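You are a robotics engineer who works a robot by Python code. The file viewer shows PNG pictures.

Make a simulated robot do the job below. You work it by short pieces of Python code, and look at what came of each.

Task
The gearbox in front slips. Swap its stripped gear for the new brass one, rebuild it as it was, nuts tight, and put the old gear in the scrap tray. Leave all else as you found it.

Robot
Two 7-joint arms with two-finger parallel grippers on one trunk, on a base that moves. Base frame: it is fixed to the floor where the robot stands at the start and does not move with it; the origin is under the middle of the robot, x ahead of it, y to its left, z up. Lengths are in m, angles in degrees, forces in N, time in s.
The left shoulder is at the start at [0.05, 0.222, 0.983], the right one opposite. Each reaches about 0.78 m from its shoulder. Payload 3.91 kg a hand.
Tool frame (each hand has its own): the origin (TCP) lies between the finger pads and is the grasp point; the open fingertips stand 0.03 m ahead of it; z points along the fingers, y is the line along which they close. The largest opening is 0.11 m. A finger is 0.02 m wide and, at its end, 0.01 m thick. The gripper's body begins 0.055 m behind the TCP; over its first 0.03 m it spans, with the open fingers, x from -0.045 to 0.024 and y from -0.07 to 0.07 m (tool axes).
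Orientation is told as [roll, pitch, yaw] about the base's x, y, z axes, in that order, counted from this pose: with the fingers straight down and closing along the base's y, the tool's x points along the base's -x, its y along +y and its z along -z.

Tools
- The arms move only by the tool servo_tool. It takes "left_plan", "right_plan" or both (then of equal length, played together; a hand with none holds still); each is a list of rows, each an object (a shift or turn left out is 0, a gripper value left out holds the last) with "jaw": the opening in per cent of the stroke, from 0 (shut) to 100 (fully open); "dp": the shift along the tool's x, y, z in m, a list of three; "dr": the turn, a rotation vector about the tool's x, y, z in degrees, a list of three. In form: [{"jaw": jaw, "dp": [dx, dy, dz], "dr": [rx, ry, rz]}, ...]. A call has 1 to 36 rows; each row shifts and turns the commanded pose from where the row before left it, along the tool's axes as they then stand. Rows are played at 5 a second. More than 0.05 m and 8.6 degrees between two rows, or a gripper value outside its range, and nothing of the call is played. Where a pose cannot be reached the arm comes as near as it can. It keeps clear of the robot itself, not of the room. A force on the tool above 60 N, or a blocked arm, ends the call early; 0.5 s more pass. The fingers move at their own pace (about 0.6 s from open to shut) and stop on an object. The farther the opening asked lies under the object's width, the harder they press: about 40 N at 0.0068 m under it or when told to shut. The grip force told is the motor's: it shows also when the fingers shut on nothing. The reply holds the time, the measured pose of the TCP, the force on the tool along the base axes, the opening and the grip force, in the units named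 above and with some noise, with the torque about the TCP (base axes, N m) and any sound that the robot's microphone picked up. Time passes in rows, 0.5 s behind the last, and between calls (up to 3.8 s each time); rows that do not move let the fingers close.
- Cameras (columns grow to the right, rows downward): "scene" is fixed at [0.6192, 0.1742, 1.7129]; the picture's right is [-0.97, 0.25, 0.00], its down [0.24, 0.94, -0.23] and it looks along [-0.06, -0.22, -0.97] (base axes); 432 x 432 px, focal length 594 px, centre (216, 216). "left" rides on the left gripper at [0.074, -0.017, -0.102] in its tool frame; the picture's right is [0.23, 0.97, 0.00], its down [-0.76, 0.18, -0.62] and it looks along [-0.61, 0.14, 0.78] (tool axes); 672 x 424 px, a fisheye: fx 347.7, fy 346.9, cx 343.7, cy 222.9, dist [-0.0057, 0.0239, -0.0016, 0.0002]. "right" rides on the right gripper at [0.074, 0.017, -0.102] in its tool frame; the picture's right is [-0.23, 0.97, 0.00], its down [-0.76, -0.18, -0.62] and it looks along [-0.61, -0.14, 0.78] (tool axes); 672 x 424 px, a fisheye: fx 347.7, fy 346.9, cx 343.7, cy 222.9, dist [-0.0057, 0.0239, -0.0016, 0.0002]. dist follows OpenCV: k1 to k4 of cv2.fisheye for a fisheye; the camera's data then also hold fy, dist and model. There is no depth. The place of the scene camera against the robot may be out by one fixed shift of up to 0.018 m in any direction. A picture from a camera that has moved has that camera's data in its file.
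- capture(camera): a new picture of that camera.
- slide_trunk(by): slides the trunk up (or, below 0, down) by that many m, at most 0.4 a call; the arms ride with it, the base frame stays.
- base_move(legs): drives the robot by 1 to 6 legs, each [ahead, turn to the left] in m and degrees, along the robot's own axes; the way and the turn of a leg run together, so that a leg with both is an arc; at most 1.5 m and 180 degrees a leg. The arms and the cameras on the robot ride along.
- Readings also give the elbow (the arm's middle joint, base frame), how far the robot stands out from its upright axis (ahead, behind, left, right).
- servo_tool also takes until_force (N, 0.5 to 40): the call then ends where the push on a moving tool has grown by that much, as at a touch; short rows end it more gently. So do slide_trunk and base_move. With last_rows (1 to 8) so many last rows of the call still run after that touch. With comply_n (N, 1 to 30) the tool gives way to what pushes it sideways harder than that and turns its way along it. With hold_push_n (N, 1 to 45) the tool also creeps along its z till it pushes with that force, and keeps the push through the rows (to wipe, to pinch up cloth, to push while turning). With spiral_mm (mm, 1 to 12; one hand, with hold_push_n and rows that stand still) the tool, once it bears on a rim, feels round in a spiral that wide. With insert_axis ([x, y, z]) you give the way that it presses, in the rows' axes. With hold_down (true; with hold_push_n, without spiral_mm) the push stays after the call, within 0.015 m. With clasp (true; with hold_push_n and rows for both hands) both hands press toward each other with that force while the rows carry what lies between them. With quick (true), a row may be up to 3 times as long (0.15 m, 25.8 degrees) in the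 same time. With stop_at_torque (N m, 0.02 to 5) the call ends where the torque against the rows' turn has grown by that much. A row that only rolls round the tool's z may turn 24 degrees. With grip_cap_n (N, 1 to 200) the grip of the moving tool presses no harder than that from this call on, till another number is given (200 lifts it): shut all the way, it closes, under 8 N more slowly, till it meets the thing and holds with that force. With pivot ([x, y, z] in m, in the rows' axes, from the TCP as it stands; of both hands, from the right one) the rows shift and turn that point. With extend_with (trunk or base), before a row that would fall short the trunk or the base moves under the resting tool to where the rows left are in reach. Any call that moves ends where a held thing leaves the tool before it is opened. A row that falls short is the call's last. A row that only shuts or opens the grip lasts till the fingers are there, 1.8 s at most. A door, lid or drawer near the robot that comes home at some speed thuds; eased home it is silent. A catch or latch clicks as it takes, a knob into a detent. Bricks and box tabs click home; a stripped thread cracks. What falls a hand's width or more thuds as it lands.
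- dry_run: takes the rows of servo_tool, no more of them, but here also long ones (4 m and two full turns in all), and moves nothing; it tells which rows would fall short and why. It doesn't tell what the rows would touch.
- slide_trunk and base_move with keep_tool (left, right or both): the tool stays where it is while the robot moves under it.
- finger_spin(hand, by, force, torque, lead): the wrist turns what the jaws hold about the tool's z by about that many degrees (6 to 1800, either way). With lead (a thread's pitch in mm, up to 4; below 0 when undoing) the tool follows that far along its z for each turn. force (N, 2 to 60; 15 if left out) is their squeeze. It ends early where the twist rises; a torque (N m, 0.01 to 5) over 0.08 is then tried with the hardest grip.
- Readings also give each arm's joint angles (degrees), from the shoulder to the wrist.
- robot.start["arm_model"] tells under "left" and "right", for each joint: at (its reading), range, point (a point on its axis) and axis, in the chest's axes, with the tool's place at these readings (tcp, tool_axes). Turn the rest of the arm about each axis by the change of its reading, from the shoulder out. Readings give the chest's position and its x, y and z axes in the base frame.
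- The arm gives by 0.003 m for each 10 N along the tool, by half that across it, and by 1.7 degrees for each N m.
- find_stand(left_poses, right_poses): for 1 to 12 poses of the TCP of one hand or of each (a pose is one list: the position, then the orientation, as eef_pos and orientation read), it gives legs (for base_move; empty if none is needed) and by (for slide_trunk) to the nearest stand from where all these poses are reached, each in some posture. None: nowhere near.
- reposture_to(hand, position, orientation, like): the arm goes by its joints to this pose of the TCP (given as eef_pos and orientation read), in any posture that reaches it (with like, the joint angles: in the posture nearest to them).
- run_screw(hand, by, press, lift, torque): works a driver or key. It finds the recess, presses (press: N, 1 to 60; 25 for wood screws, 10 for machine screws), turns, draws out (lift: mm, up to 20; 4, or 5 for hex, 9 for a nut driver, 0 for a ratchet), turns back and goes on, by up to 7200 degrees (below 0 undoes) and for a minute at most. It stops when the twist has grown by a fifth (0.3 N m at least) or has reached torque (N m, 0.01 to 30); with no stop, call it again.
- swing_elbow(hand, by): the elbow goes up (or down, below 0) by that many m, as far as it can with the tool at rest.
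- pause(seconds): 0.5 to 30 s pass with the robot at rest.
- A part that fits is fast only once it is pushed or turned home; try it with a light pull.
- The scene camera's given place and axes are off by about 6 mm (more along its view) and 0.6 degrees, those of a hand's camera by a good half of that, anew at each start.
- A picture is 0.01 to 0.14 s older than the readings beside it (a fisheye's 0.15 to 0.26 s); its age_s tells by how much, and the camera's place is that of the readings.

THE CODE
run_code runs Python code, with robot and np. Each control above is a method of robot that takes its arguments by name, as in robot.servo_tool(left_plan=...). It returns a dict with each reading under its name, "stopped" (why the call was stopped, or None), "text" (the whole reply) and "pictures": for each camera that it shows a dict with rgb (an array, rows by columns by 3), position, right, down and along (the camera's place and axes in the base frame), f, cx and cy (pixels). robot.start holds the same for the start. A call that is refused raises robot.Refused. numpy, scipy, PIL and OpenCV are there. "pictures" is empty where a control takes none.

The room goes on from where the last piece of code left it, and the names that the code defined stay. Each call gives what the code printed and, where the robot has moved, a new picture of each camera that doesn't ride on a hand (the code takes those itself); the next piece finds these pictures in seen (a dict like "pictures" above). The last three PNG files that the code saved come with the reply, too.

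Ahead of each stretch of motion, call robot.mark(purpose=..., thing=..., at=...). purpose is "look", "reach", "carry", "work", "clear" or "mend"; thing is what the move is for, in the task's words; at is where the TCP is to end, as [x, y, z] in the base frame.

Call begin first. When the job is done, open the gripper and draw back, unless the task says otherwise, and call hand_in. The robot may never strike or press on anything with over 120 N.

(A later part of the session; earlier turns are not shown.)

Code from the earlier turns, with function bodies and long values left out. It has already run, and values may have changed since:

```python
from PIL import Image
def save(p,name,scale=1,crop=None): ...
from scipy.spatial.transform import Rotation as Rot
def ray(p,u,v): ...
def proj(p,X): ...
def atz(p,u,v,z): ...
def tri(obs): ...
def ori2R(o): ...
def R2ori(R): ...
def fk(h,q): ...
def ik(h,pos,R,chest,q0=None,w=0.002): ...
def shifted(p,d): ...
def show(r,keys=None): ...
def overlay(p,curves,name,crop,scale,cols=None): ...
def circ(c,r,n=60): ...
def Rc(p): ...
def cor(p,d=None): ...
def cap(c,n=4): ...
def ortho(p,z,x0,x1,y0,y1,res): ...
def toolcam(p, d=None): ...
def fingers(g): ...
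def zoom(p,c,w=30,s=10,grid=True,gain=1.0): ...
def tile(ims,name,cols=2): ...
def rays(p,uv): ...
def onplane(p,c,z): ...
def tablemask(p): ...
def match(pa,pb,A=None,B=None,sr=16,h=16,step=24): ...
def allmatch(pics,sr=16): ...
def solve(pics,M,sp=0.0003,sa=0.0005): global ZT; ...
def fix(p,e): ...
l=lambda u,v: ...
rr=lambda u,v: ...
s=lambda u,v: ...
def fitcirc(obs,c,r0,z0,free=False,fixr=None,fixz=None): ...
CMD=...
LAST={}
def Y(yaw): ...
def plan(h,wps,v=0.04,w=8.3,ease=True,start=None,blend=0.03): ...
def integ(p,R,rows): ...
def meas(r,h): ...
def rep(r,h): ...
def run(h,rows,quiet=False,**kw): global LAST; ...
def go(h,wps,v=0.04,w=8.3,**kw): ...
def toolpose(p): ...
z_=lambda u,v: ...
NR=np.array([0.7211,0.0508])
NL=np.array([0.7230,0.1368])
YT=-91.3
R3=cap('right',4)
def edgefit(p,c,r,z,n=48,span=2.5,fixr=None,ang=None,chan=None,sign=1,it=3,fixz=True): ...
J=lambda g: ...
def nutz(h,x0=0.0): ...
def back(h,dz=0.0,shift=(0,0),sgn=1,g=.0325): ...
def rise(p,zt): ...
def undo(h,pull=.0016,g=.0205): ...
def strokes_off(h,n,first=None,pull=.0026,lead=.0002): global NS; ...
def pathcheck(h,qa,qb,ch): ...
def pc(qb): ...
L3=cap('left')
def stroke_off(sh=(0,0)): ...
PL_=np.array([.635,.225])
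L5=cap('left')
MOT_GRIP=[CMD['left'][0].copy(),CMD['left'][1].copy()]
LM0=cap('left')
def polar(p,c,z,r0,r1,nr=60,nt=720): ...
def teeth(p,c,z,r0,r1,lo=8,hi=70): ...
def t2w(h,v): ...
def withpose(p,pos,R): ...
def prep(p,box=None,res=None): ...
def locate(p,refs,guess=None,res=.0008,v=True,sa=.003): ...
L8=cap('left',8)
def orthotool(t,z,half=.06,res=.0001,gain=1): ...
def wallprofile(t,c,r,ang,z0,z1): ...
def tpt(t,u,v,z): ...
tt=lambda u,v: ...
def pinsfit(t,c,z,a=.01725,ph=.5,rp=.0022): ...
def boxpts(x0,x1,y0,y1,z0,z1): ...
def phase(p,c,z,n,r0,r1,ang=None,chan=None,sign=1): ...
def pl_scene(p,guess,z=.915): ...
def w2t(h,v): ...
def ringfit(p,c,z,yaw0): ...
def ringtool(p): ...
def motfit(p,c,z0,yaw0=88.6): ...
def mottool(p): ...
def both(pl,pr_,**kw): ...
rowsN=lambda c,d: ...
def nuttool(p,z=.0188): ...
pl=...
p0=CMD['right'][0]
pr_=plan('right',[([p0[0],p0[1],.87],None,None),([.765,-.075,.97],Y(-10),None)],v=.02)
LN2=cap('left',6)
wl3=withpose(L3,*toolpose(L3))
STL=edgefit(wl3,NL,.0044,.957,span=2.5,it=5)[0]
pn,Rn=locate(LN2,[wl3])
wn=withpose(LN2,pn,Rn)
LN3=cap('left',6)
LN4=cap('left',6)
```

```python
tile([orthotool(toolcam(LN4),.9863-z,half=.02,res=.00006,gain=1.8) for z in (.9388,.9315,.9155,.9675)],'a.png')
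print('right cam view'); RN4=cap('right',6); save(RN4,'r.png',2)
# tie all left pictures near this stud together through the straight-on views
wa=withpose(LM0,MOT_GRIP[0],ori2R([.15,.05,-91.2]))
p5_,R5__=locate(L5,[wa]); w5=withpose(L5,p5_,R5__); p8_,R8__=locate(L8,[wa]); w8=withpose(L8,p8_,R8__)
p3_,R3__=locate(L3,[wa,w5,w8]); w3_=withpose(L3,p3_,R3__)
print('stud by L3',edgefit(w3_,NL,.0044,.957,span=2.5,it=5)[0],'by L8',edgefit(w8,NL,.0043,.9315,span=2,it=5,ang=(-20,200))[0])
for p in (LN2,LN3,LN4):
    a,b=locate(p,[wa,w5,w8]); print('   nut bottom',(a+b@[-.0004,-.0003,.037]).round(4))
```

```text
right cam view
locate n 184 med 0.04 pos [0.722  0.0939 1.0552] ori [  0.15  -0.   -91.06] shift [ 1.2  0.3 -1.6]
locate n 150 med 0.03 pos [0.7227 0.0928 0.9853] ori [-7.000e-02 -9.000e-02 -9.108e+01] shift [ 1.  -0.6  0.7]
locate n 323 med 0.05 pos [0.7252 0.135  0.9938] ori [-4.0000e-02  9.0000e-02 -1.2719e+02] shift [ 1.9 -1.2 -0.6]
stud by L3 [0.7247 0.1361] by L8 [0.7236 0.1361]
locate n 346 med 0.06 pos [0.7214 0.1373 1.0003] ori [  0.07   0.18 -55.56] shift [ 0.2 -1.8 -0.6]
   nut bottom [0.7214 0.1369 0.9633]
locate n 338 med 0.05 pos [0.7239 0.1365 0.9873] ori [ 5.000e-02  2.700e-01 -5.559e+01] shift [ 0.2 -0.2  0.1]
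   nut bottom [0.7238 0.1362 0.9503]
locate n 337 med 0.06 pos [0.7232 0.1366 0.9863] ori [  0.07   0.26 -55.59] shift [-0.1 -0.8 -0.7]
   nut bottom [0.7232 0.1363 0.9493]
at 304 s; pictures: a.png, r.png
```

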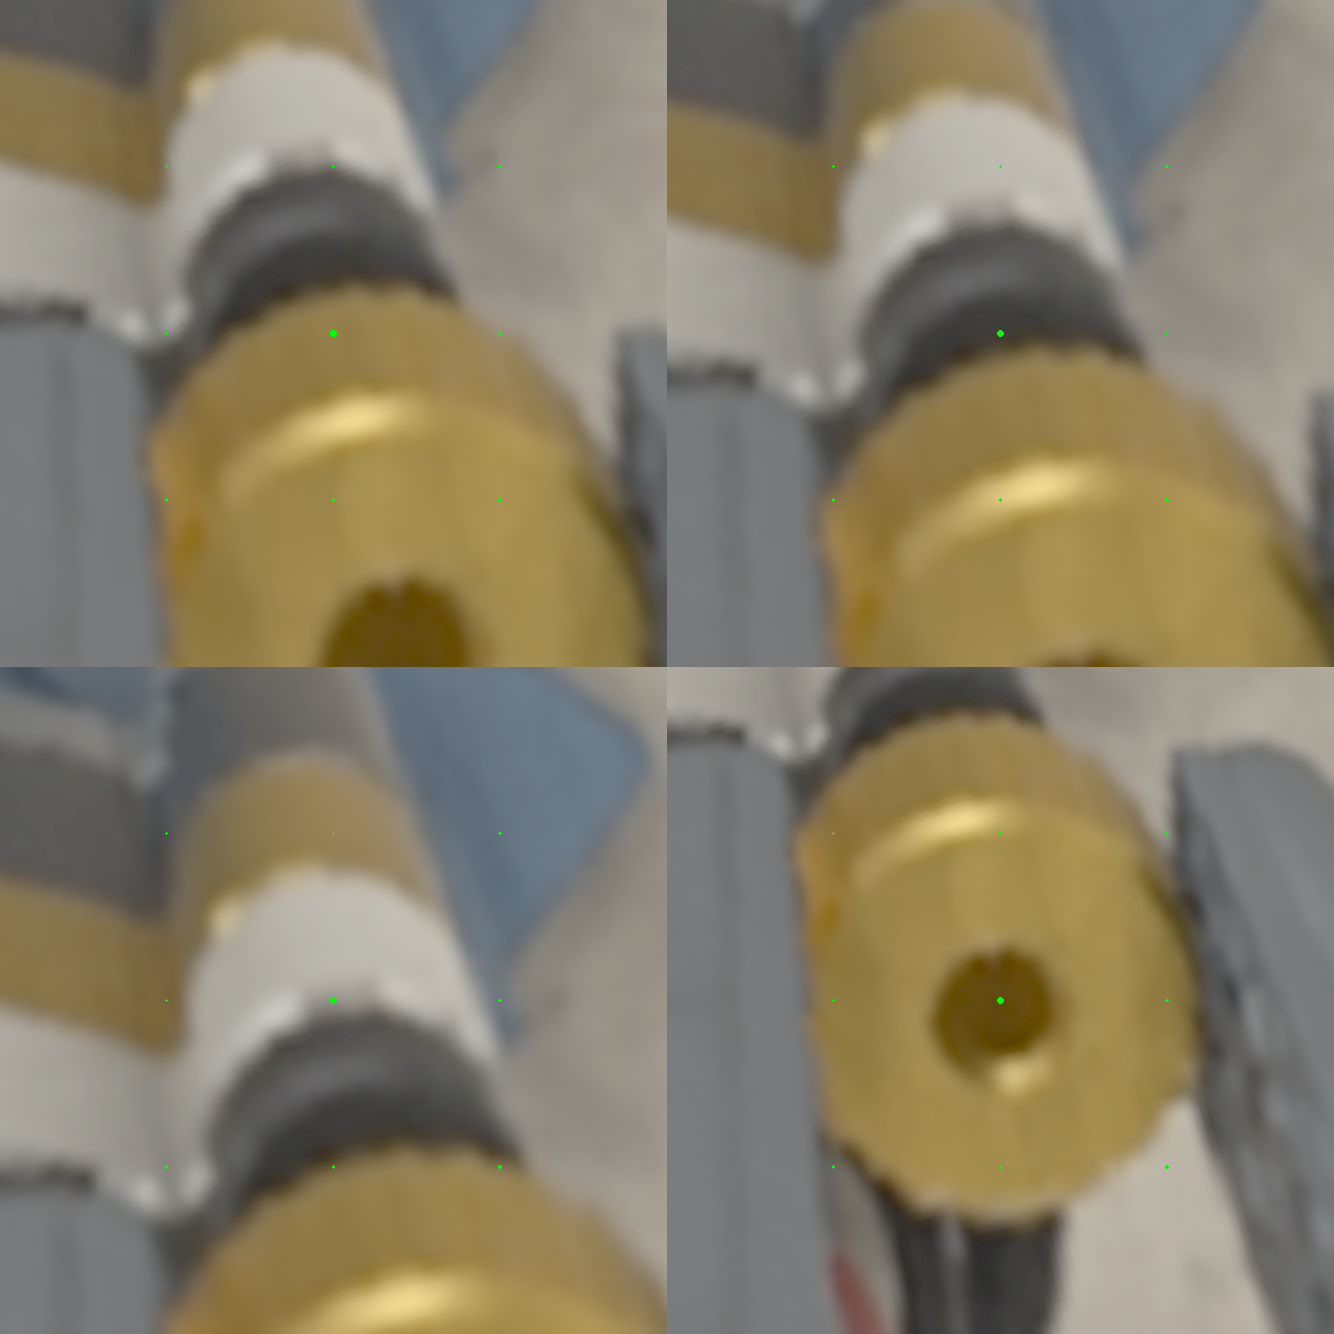

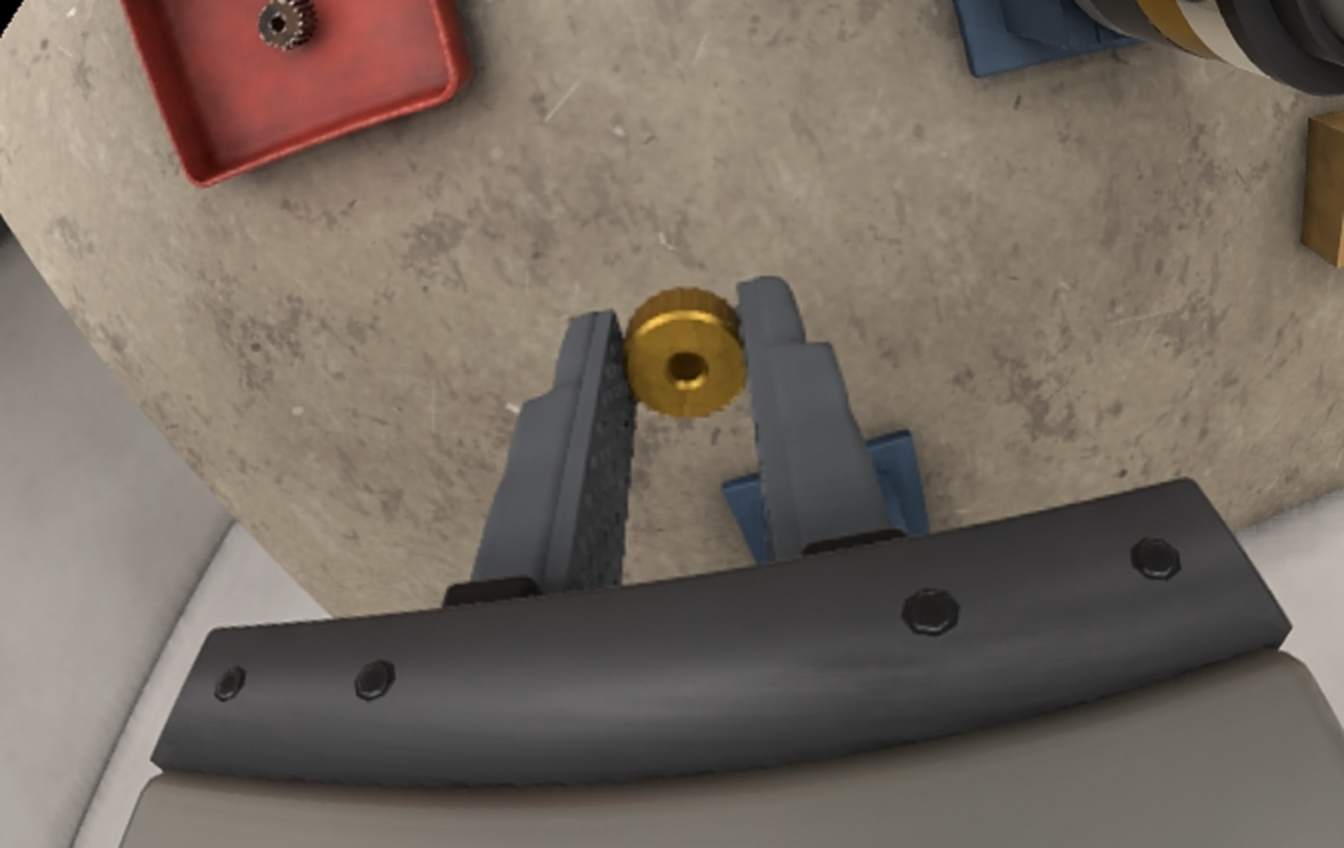

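```python
robot.mark(purpose='work',thing='left nut',at=[*NL,.98])
r=run('left',[{'jaw':J(.017)}],quiet=True)
r=run('left',[{},{},{}],hold_push_n=8,spiral_mm=2)
LN5=cap('left',6); print(nuttool(LN5)); a,b=locate(LN5,[wa,w5,w8]); print('   nut bottom',(a+b@[-.0004,-.0003,.037]).round(4)); zoom(LN5,(343,170),50,10,grid=False,gain=1.3).save('a.png')
```

```text
t=322.6 left pos [0.7239, 0.1383, 0.9798] ori [0.1, -0.4, -56.5] F [-1.5, -4.7, 8.7] T [-0.11, 0.17, 0.02] gap 0.0241 grip 38.6 q [125.1, 30.9, -94.1, 105.7, 122.6, -94.9, 18.4] chest [0.3659, 0.0527, 0.9813]
    None ["left joints allow a turn about the tool's z of: [200.0, -190.0]", 'the left tool went since the first touch: [0.0001, 0.0009, -0.0003]']
    meas-cmd mm [-0.3  0.3 -6.6] deg [-0.4 -0.4 -0.9]
(array([-0.0007, -0.0006]), (array([-0.0004,  0.    ]), np.float64(0.0033)))
locate n 347 med 0.07 pos [0.7234 0.1378 0.9798] ori [  0.08  -0.42 -56.59] shift [ 1.  -0.2 -0.4]
   nut bottom [0.7235 0.1371 0.9429]
at 323 s; pictures: scene, a.png
```

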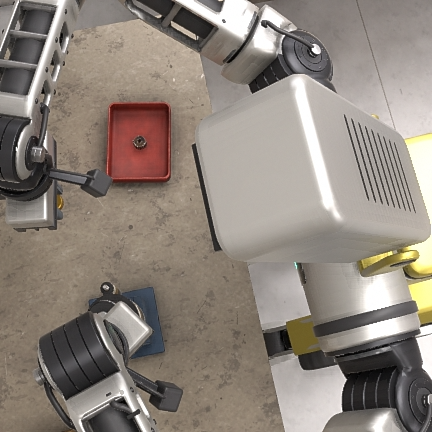

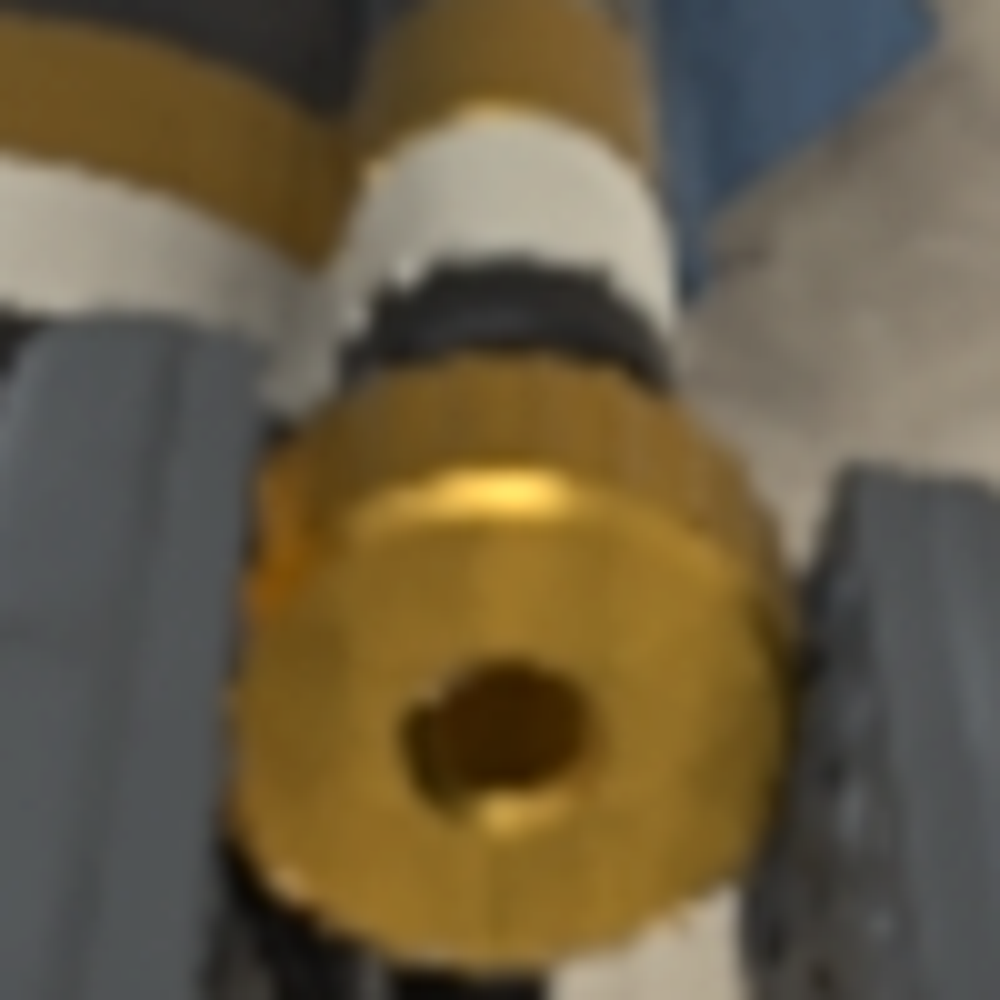

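```python
CMD['left']=[np.array([.7236,.1385,.9775]),ori2R([.1,-.2,-56.4])]
dR=Rot.from_matrix(CMD['left'][1].T@Y(YT+36)).as_rotvec(degrees=True).tolist()
r=run('left',[{'dp':w2t('left',[-.0002,-.0008,.001]),'dr':dR},{},{},{}])
```

```text
t=323.5 left pos [0.724, 0.1381, 0.9799] ori [0.0, -0.2, -54.8] F [0.5, -3.0, 6.4] T [-0.17, -0.04, -0.01] gap 0.0241 grip 39.4 q [125.3, 30.7, -94.3, 105.5, 122.8, -94.9, 20.2] chest [0.3662, 0.0528, 0.9813]
    None ["left joints allow a turn about the tool's z of: [200.0, -180.0]"]
    meas-cmd mm [0.6 0.4 1.4] deg [-0.2 -0.1  0.5]
at 324 s; pictures: scene
```

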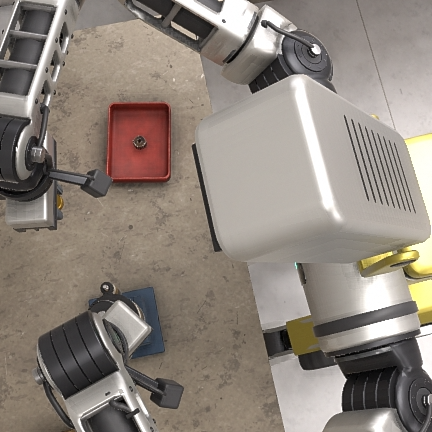

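```python
turn=[{'dr':[0,0,24]}]*3; ret=[{'dr':[0,0,-24]}]*3
def stroke_on(push=0.,g=.019,dz=0.):
    rows=[{'jaw':J(.0325),'dp':[0,0,dz]}]+ret+[{},{'jaw':J(g)}]
    if push: rows+=[{'dp':[0,0,push]}]+turn+[{'dp':[0,0,-push]},{}]
    else: rows+=turn+[{}]
    return rows
r=run('left',[{'dp':w2t('left',[0,-.0006,0]),'dr':[0,0,.5]}]+turn+[{},{},{}])
CMD['left'][1]=Y(YT-36)
r=run('left',[{'dp':[0,0,-.0016]},{}]+stroke_on(.0016)*2+[{'dp':[0,0,-.0025]},{},{},{}])
NS=3
```

```text
t=325.0 left pos [0.7247, 0.1397, 0.9795] ori [0.2, 0.0, -127.0] F [1.6, -4.4, 5.9] T [-0.05, 0.14, 0.03] gap 0.0241 grip 38.9 q [115.9, 30.5, -83.4, 105.6, 117.3, -101.9, -48.0] chest [0.365, 0.0528, 0.9823]
    None ["left joints allow a turn about the tool's z of: [130.0, -260.0]"]
    meas-cmd mm [1.3 2.6 1. ] deg [-0.1 -0.2  0.8]
t=332.6 left pos [0.725, 0.1396, 0.9794] ori [0.0, 0.1, -126.9] F [3.2, -1.6, -3.8] T [-0.04, -0.2, -0.01] gap 0.0242 grip 23.8 q [116.3, 30.5, -83.8, 105.2, 117.5, -102.1, -48.2] chest [0.3666, 0.053, 0.9805]
    None ["left joints allow a turn about the tool's z of: [130.0, -260.0]"]
    meas-cmd mm [ 1.6  2.5 -3.2] deg [ 0.1 -0.1  0.4]
at 333 s; pictures: scene
```

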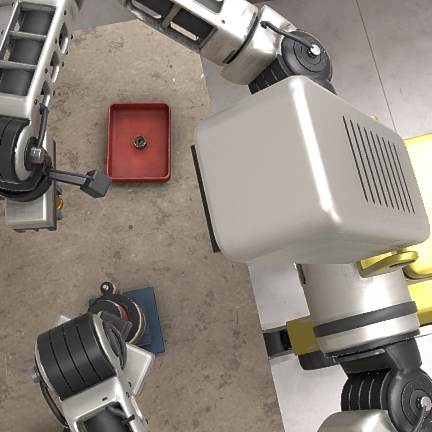

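```python
rows=stroke_on(g=.0205); rows[0]={'jaw':J(.0325),'dp':w2t('left',[.0004,-.0002,-.0033])}
r=run('left',rows+stroke_on(g=.0205)*2+[{},{}],quiet=True); NS+=3
def line(r,h): print(NS,r['time_s'],r['stopped'],r[h+'_eef_pos'],r[h+'_orientation'],r[h+'_force'],r[h+'_torque'],r[h+'_finger_gap'])
def nutinfo(h):
    p=cap(h,3); t=toolcam(p); print('    hole at',edgefit(t,[0,0],.004,.0212,span=2.2,it=6)[:2]); return p
line(r,'left'); nutinfo('left')
for k in range(3):
    r=run('left',stroke_on(g=.0205)*3+[{},{}],quiet=True); NS+=3; line(r,'left'); p=nutinfo('left')
    if r['stopped'] or abs(r['left_torque'][2])>.1: break
zoom(p,(343,170),50,10,grid=False,gain=1.3).save('a.png')
```

```text
6 341.1 None [0.7257, 0.1393, 0.9779] [-0.2, 0.2, -127.5] [1.7, -0.5, -0.1] [-0.05, -0.16, -0.01] 0.024
    hole at (array([0.0002, 0.0012]), np.float64(0.0038))
9 349.4 None [0.7258, 0.1395, 0.9781] [0.0, 0.2, -127.2] [4.2, -2.5, 0.2] [-0.07, -0.19, 0.07] 0.024
    hole at (array([-0.0049,  0.0006]), np.float64(0.0042))
12 357.9 None [0.7258, 0.1394, 0.9781] [-0.1, 0.4, -127.3] [3.9, -1.6, -0.7] [0.0, 0.0, 0.01] 0.024
    hole at (array([0.0027, 0.0007]), np.float64(0.0047))
15 366.5 None [0.7255, 0.1391, 0.9781] [0.0, 0.3, -127.3] [1.9, -4.9, -0.5] [0.0, 0.0, 0.03] 0.024
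    hole at (array([-0.0037,  0.0004]), np.float64(0.0042))
at 367 s; pictures: scene, a.png
```

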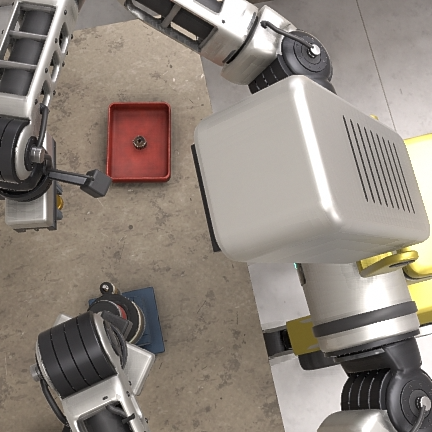

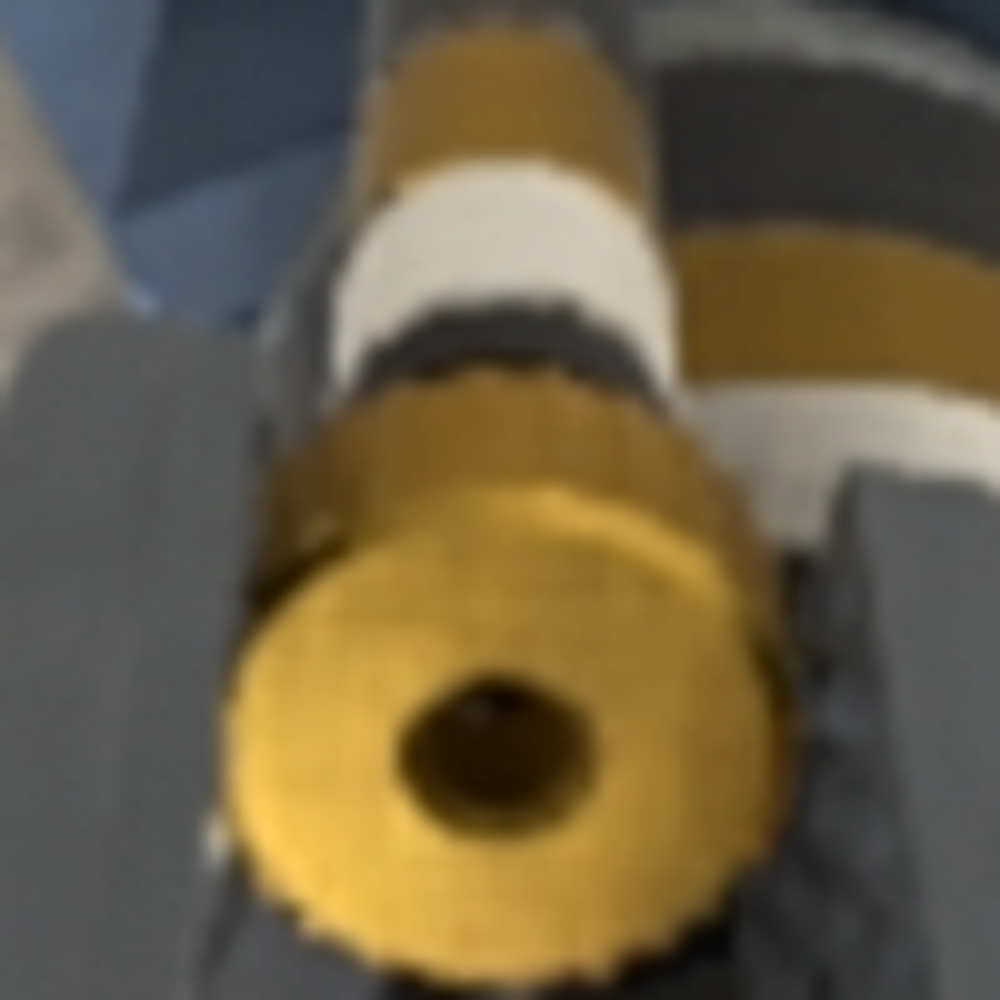

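```python
def tighten(h,n,sh=(0,0,0),g=.017,lim=.3):
    global NS
    for k in range(n):
        yaw=R2ori(CMD[h][1])[2]; b=(YT+36)-yaw; m=int(np.ceil(b/24.-1e-6))
        rows=[{'jaw':J(.0325),'dp':w2t(h,sh if k==0 else (0,0,0))}]+[{'dr':[0,0,-b/m]}]*m+[{},{'jaw':J(g)}]
        run(h,rows,quiet=True); keep=CMD[h][0].copy()
        r=run(h,turn+[{},{}],quiet=True,stop_at_torque=lim); NS+=1; line(r,h)
        if r['stopped']:
            CMD[h]=[keep,Y(r[h+'_orientation'][2])]; print(r['text'].split('\n')[-1]); return r
        if abs(r[h+'_torque'][2])>.12: return r
    return r
r=tighten('left',8,(-.0002,-.001,0))
p=nutinfo('left'); zoom(p,(343,170),50,10,grid=False,gain=1.3).save('a.png')
```

```text
16 370.4 None [0.7243, 0.139, 0.9771] [0.1, 0.3, -127.5] [2.0, -3.1, 1.4] [-0.01, 0.06, 0.04] 0.0237
17 373.9 None [0.7249, 0.1381, 0.9782] [0.0, 0.3, -127.2] [0.5, -0.3, 0.8] [-0.12, -0.21, -0.02] 0.0237
18 377.3 None [0.7246, 0.1404, 0.9779] [-0.1, 0.3, -127.5] [3.2, -1.8, -0.6] [0.03, 0.02, 0.04] 0.0237
19 380.6 None [0.7253, 0.1405, 0.977] [-0.1, 0.2, -127.3] [4.0, -1.8, 0.2] [0.05, 0.09, 0.01] 0.0237
20 384.3 None [0.7237, 0.1394, 0.9782] [-0.1, 0.3, -127.3] [3.4, -1.8, -0.3] [0.0, 0.0, 0.02] 0.0237
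21 387.9 stopped in row 4 (left hand): the torque grew by the amount asked; the commanded pose is now the measured one [0.7266, 0.1407, 0.9785] [-0.1, 0.2, -125.8] [0.9, 1.2, -0.3] [-0.04, -0.06, -0.17] 0.0229
stopped in row 4 (left hand): the torque grew by the amount asked; the commanded pose is now the measured one
    hole at (array([-0.0036,  0.0002]), np.float64(0.0042))
at 388 s; pictures: scene, a.png
```

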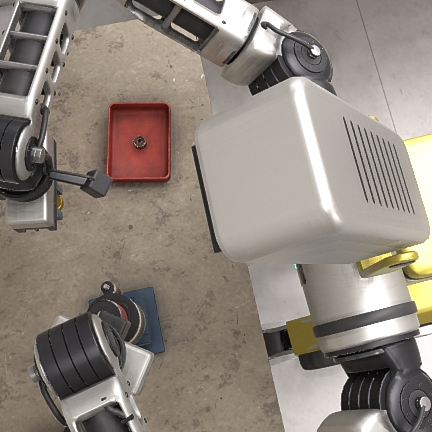

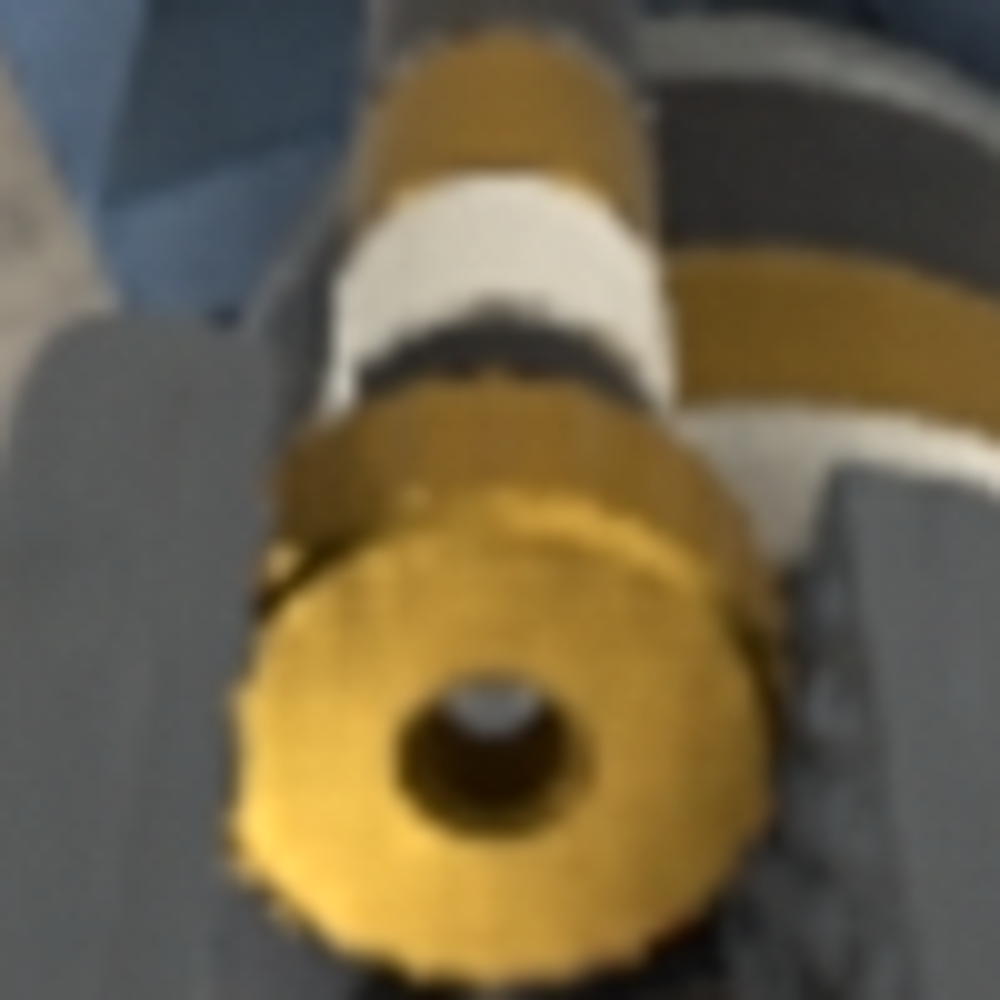

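```python
t=toolcam(p); c=tpt(t,342.3,195.3,.0212); print('nut in tool',c)
def snug(h,sh,target=.45,steps=(3,3,3,4,4,5,6,8,8,8)):
    yaw=R2ori(CMD[h][1])[2]; b=(YT+24)-yaw; m=int(np.ceil(b/24.-1e-6))
    run(h,[{'jaw':J(.0325),'dp':list(sh)}]+[{'dr':[0,0,-b/m]}]*m+[{},{'jaw':0},{},{}])
    for a in steps:
        r=run(h,[{'dr':[0,0,a]},{},{},{}],quiet=True); print(a,r[h+'_orientation'],r[h+'_torque'],r[h+'_force'],r[h+'_finger_gap'],r[h+'_finger_force'],[l for l in r['text'].split('\n') if 'sound' in l or 'heard' in l])
        if r[h+'_torque'][2]>target: break
    return r
r=snug('left',[c[0]*.7,c[1]*.7,0],steps=(3,3,4,5))
```

```text
nut in tool [-0.00352401  0.00035456  0.0212    ]
t=390.1 left pos [0.7232, 0.1381, 0.977] ori [0.0, 0.2, -66.8] F [-1.4, -1.0, 0.2] T [0.01, -0.04, 0.01] gap 0.0239 grip 40.4 q [122.4, 30.1, -91.1, 104.8, 121.2, -97.5, 9.5] chest [0.3659, 0.0538, 0.9772]
    None ["left joints allow a turn about the tool's z of: [190.0, -200.0]"]
    meas-cmd mm [ 0.8  4.3 -2.3] deg [0.2 0.1 0.5]
3 [0.0, 0.2, -69.3] [0.0, -0.01, 0.28] [-0.4, -0.9, 0.3] 0.0239 39.6 []
3 [-0.1, 0.3, -72.4] [-0.02, -0.06, 0.19] [-1.0, -0.2, -2.5] 0.0239 40.3 []
4 [-0.2, 0.3, -76.4] [0.0, 0.05, 0.19] [-1.7, -0.3, -2.7] 0.0238 40.5 []
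5 [-0.2, 0.4, -81.9] [0.0, -0.01, 0.09] [-1.0, -0.7, 0.4] 0.0232 40.2 []
at 394 s; pictures: scene
```

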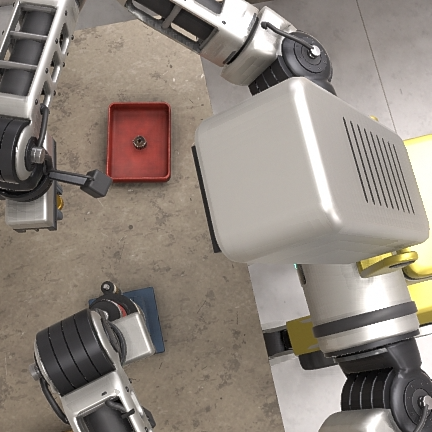

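```python
def knurl(p,z=.0205):
    t=toolcam(p); c=edgefit(t,[0,0],.0123,z,span=2.5,sign=-1,chan='y',it=5,ang=(125,235),fixr=.0123)[0]
    im,rs=polar(t,c,z,.0105,.0135,nr=40); return c,im
pa_=cap('left',8); ya=LAST['left_orientation'][2]
r=run('left',[{'dr':[0,0,3]}]*6,stop_at_torque=.6); print(r['text'].split('\n')[-1])
r=robot.pause(seconds=0.5); pb_=cap('left',8); yb=r['left_orientation'][2]; print(ya,yb,r['left_torque'],r['left_finger_gap'])
ims=[]
for p_,y in ((pa_,ya),(pb_,yb)):
    c,im=knurl(p_); print(c); ims.append(Image.fromarray(np.roll(im,int(round(-(y-ya)*2)),axis=1)).resize((1440,160),Image.BICUBIC))
tile(ims,'a.png',1); tile([zoom(q,(343,182),42,9,grid=False,gain=1.2) for q in (pa_,pb_)],'b.png')
```

```text
t=396.3 left pos [0.7238, 0.1373, 0.9787] ori [-0.2, 0.4, -99.2] F [-1.2, -0.2, 0.3] T [0.02, -0.02, 0.46] gap 0.023 grip 40.2 q [118.2, 30.0, -86.0, 104.8, 118.7, -100.9, -21.0] chest [0.3661, 0.0538, 0.9777]
    None ["left joints allow a turn about the tool's z of: [150.0, -230.0]"]
    meas-cmd mm [ 1.4  3.5 -0.6] deg [0.4 0.1 1.1]
chest axes: [[1.0, 0.0042, -0.0001], [-0.0042, 1.0, 0.0], [0.0001, 0.0, 1.0]]
-81.9 -99.3 [-0.02, -0.05, 0.3] 0.023
[ 0.0002 -0.0001]
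[-0.0001  0.0001]
at 397 s; pictures: scene, a.png, b.png
```

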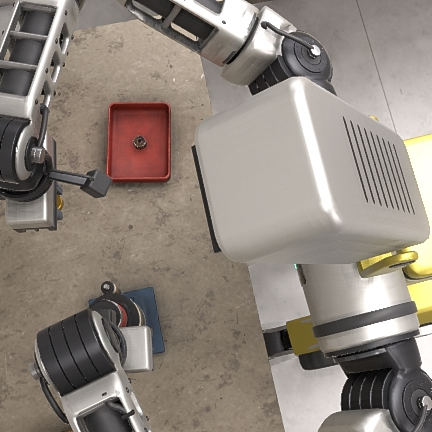

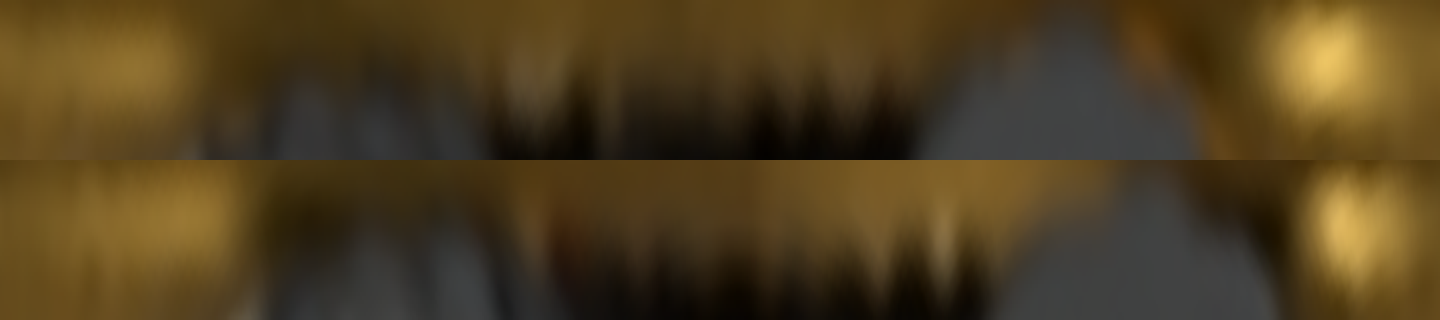

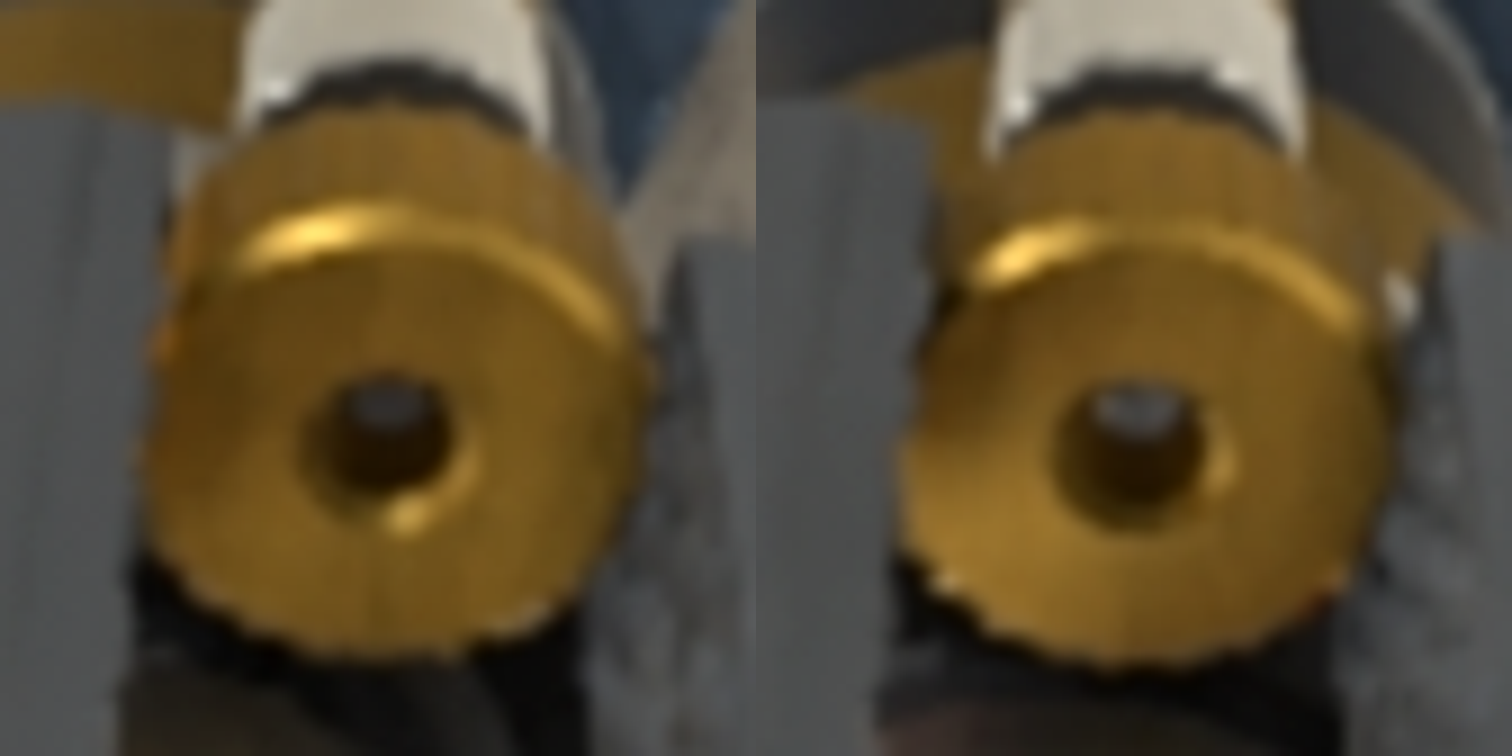

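```python
CMD['left']=[np.array([.7236,.1377,.978]),Y(-100.2)]
robot.mark(purpose='clear',thing='left nut',at=[.69,.30,1.06])
r=run('left',[{'jaw':J(.036)},{},{'dp':[0,0,-.012]}],quiet=True)
pl=plan('left',[([.7236,.142,1.015],None,None),([.715,.19,1.05],Y(-92),.06),([.69,.30,1.06],Y(-80),None)],v=.035)
r=run('left',pl)
robot.mark(purpose='carry',thing='right nut',at=[*NR,.98])
rows=plan('right',[([.74,-.01,1.008],Y(-50),None),([.7203,.046,1.01],Y(YT-20),None),([.7200,.0509,1.006],Y(YT-30),None),([.7200,.0509,.998],None,None)],v=.025)+[{},{},{},{}]
r=run('right',rows)
RN5=cap('right',6); save(RN5,'r.png',2); print(nuttool(RN5))
wr3=withpose(R3,*toolpose(R3)); STR=edgefit(wr3,NR,.0044,.957,span=2.5,it=5)[0]; print('stud in R3 frame',STR)
pn,Rn=locate(RN5,[wr3]); print('stud in tool',Rn.T@(np.array([*STR,.952])-pn))
orthotool(toolcam(RN5),pn[2]-.9388,half=.03,res=.00006,gain=1.8).save('a.png')
```

```text
t=400.7 left pos [0.6894, 0.2996, 1.0607] ori [-0.2, 0.0, -79.6] F [0.6, -0.2, 0.7] T [0.0, 0.01, -0.01] gap 0.0601 grip 0.0 q [143.4, 54.3, -101.2, 105.1, 129.8, -112.7, -23.9] chest [0.3658, 0.0526, 0.9794]
    None ["left joints allow a turn about the tool's z of: [150.0, -210.0]"]
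    meas-cmd mm [-0.6 -0.4  0.7] deg [-0.   0.2  0.4]
t=404.8 right pos [0.7194, 0.051, 0.9996] ori [0.3, -0.1, -121.1] F [0.1, 0.4, -0.8] T [0.0, -0.03, 0.03] gap 0.0238 grip 23.1 q [138.2, 13.3, -106.0, 93.7, -43.7, 86.3, 13.3] chest [0.3655, 0.0532, 0.9777]
    None ["right joints allow a turn about the tool's z of: [190.0, -200.0]"]
    meas-cmd mm [-0.6  0.1  1.6] deg [-0.2 -0.2  0.2]
(array([-0.0009, -0.0003]), (array([-0.0015, -0.0002]), np.float64(0.0042)))
stud in R3 frame [0.7191 0.0502]
locate n 180 med 0.04 pos [0.7189 0.0522 1.0009] ori [ 8.0000e-02 -0.0000e+00 -1.2105e+02] shift [-0.6 -1.1  0.6]
stud in tool [-0.00160773  0.00116848  0.04888622]
at 405 s; pictures: scene, r.png, a.png
```

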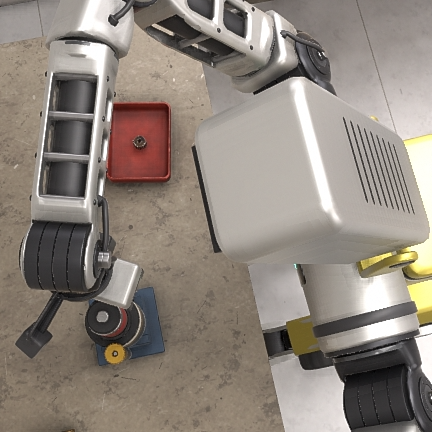

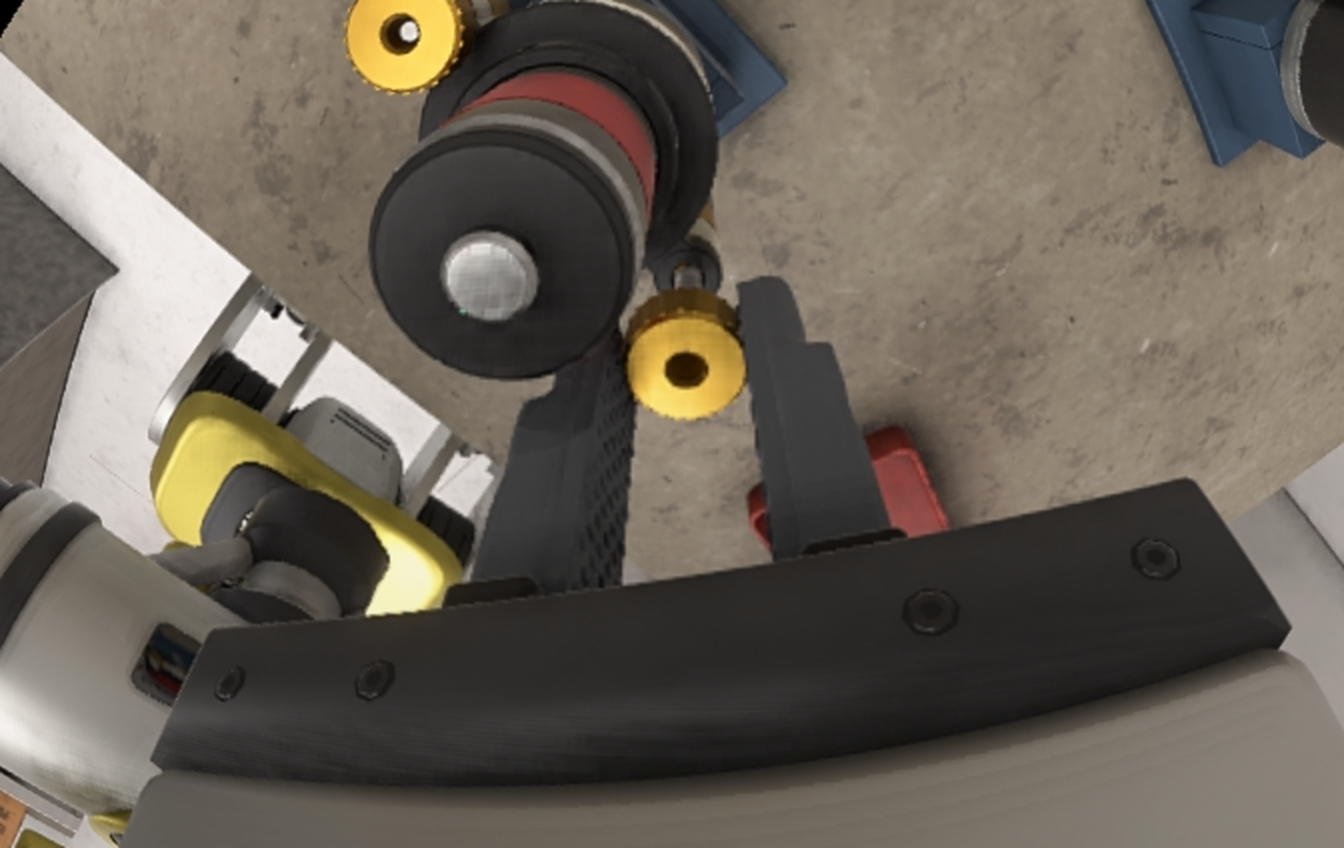

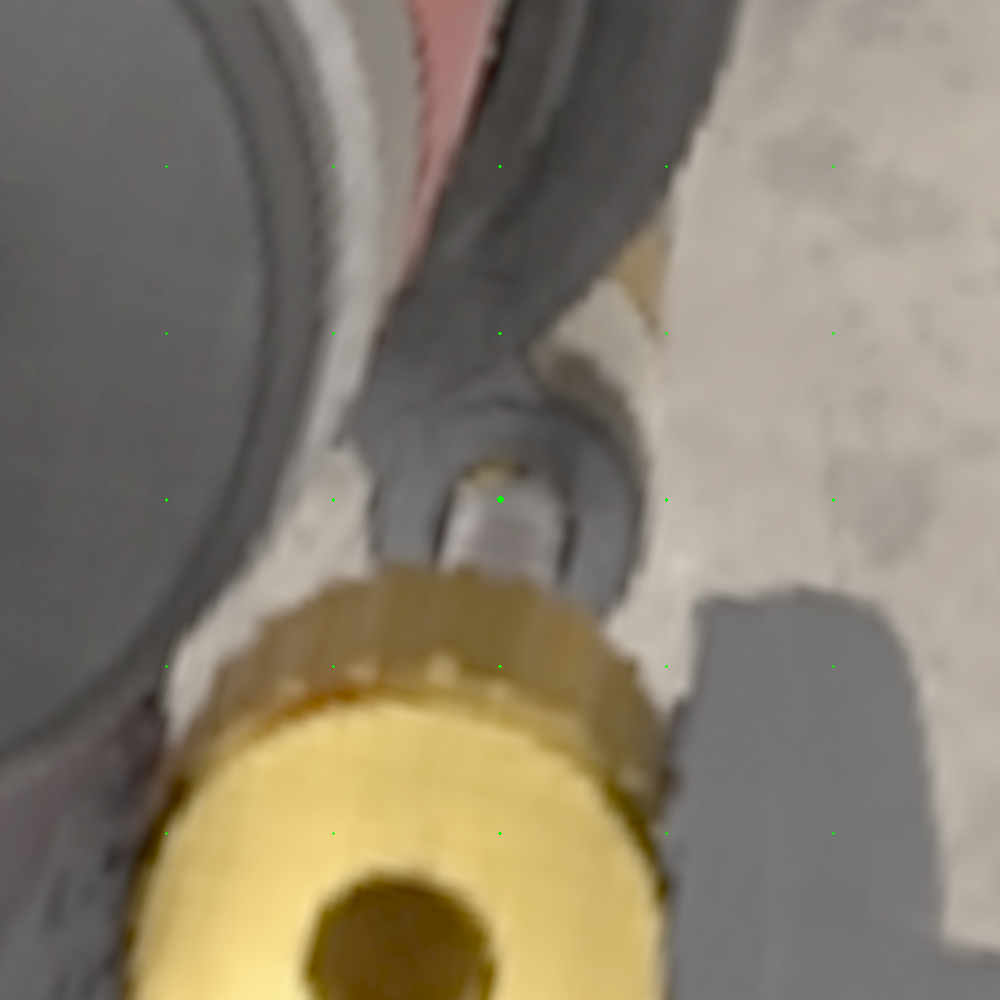

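```python
import inspect
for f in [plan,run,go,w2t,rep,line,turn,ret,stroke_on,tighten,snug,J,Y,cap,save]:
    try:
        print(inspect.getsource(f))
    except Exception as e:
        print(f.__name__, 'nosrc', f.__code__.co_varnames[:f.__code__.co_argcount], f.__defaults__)
print(CMD['right'], NS)
p=cap('right',1)
save(p,'r.png',2)
```

```text
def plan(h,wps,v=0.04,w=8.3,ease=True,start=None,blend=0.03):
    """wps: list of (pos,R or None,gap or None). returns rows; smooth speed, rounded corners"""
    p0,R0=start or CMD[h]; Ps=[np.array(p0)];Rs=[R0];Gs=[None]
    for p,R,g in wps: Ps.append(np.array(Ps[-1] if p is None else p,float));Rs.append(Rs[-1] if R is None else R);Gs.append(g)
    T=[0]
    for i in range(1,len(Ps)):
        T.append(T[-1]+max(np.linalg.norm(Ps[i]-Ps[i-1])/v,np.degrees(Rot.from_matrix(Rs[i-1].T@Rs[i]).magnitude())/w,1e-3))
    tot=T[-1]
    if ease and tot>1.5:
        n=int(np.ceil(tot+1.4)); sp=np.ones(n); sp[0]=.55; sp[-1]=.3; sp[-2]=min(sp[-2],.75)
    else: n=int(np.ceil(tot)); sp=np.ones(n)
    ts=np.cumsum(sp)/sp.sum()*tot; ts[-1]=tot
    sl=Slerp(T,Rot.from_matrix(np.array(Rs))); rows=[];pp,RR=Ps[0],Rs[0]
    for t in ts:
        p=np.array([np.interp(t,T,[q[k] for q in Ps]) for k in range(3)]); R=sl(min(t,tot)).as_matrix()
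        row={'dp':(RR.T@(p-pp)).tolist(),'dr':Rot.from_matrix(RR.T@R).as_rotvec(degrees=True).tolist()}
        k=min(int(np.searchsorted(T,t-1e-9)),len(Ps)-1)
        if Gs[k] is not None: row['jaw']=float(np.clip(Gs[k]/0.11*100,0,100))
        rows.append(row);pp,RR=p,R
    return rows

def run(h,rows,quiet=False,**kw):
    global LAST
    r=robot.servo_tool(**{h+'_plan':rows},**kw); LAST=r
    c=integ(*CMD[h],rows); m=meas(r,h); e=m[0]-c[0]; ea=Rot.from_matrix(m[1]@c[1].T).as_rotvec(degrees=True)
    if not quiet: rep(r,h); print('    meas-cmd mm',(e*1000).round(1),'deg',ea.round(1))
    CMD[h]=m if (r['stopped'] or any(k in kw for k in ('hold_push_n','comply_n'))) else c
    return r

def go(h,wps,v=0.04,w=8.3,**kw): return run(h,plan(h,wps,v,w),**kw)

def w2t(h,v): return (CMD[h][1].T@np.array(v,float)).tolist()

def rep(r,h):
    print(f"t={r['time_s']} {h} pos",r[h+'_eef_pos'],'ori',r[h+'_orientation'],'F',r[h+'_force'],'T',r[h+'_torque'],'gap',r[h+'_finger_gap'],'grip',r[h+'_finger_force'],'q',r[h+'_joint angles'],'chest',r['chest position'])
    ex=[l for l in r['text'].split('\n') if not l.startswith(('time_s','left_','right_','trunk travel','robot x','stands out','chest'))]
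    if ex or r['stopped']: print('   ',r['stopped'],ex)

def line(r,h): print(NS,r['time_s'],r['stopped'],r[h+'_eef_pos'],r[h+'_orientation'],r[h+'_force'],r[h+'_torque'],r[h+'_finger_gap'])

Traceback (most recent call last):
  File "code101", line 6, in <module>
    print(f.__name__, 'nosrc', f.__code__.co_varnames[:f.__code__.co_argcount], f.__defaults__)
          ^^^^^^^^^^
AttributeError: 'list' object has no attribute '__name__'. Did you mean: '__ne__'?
at 405 s; pictures: none, as the robot has not moved
```

```python
print('turn',turn); print('ret',ret)
print(CMD['right'], NS)
p=cap('right',1)
save(p,'r.png',2)
```

```text
turn [{'dr': [0, 0, 24]}, {'dr': [0, 0, 24]}, {'dr': [0, 0, 24]}]
ret [{'dr': [0, 0, -24]}, {'dr': [0, 0, -24]}, {'dr': [0, 0, -24]}]
[array([0.72  , 0.0509, 0.998 ]), array([[ 0.51951911,  0.85445883,  0.        ],
       [ 0.85445883, -0.51951911,  0.        ],
       [ 0.        ,  0.        , -1.        ]])] 21
at 405 s; pictures: r.png
```

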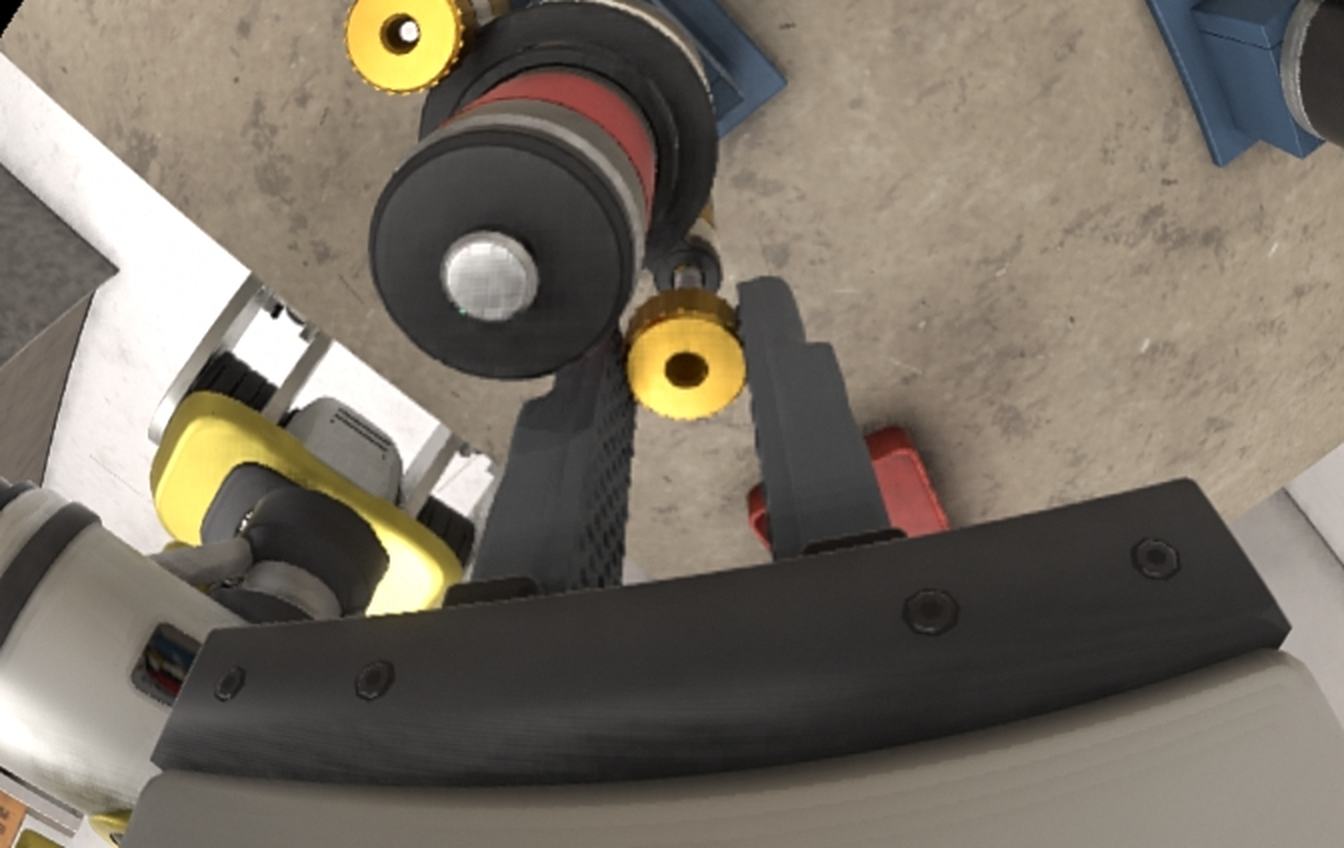

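```python
robot.mark(purpose='carry',thing='right nut',at=[0.7205,0.050,0.980])
rows=[{'dp':[-.0007,.0008,.001]}]+[{'dp':[0,0,.0025]}]*2+[{'dp':[0,0,.002]}]*6+[{},{},{}]
r=run('right',rows,until_force=8.5)
print(CMD['right'][0])
p=cap('right',2); save(p,'r.png',3,(220,60,460,260))
```

```text
t=407.4 right pos [0.7212, 0.0528, 0.9798] ori [0.2, -0.1, -121.1] F [1.4, 1.8, -2.5] T [0.01, 0.0, 0.0] gap 0.0237 grip 23.1 q [136.8, 13.6, -106.9, 96.1, -45.3, 83.8, 14.2] chest [0.3656, 0.0534, 0.9777]
    None ["right joints allow a turn about the tool's z of: [190.0, -200.0]"]
    meas-cmd mm [ 0.9  2.9 -0.2] deg [-0.2 -0.1  0.2]
[0.7203199  0.04988626 0.98      ]
at 407 s; pictures: scene, r.png
```

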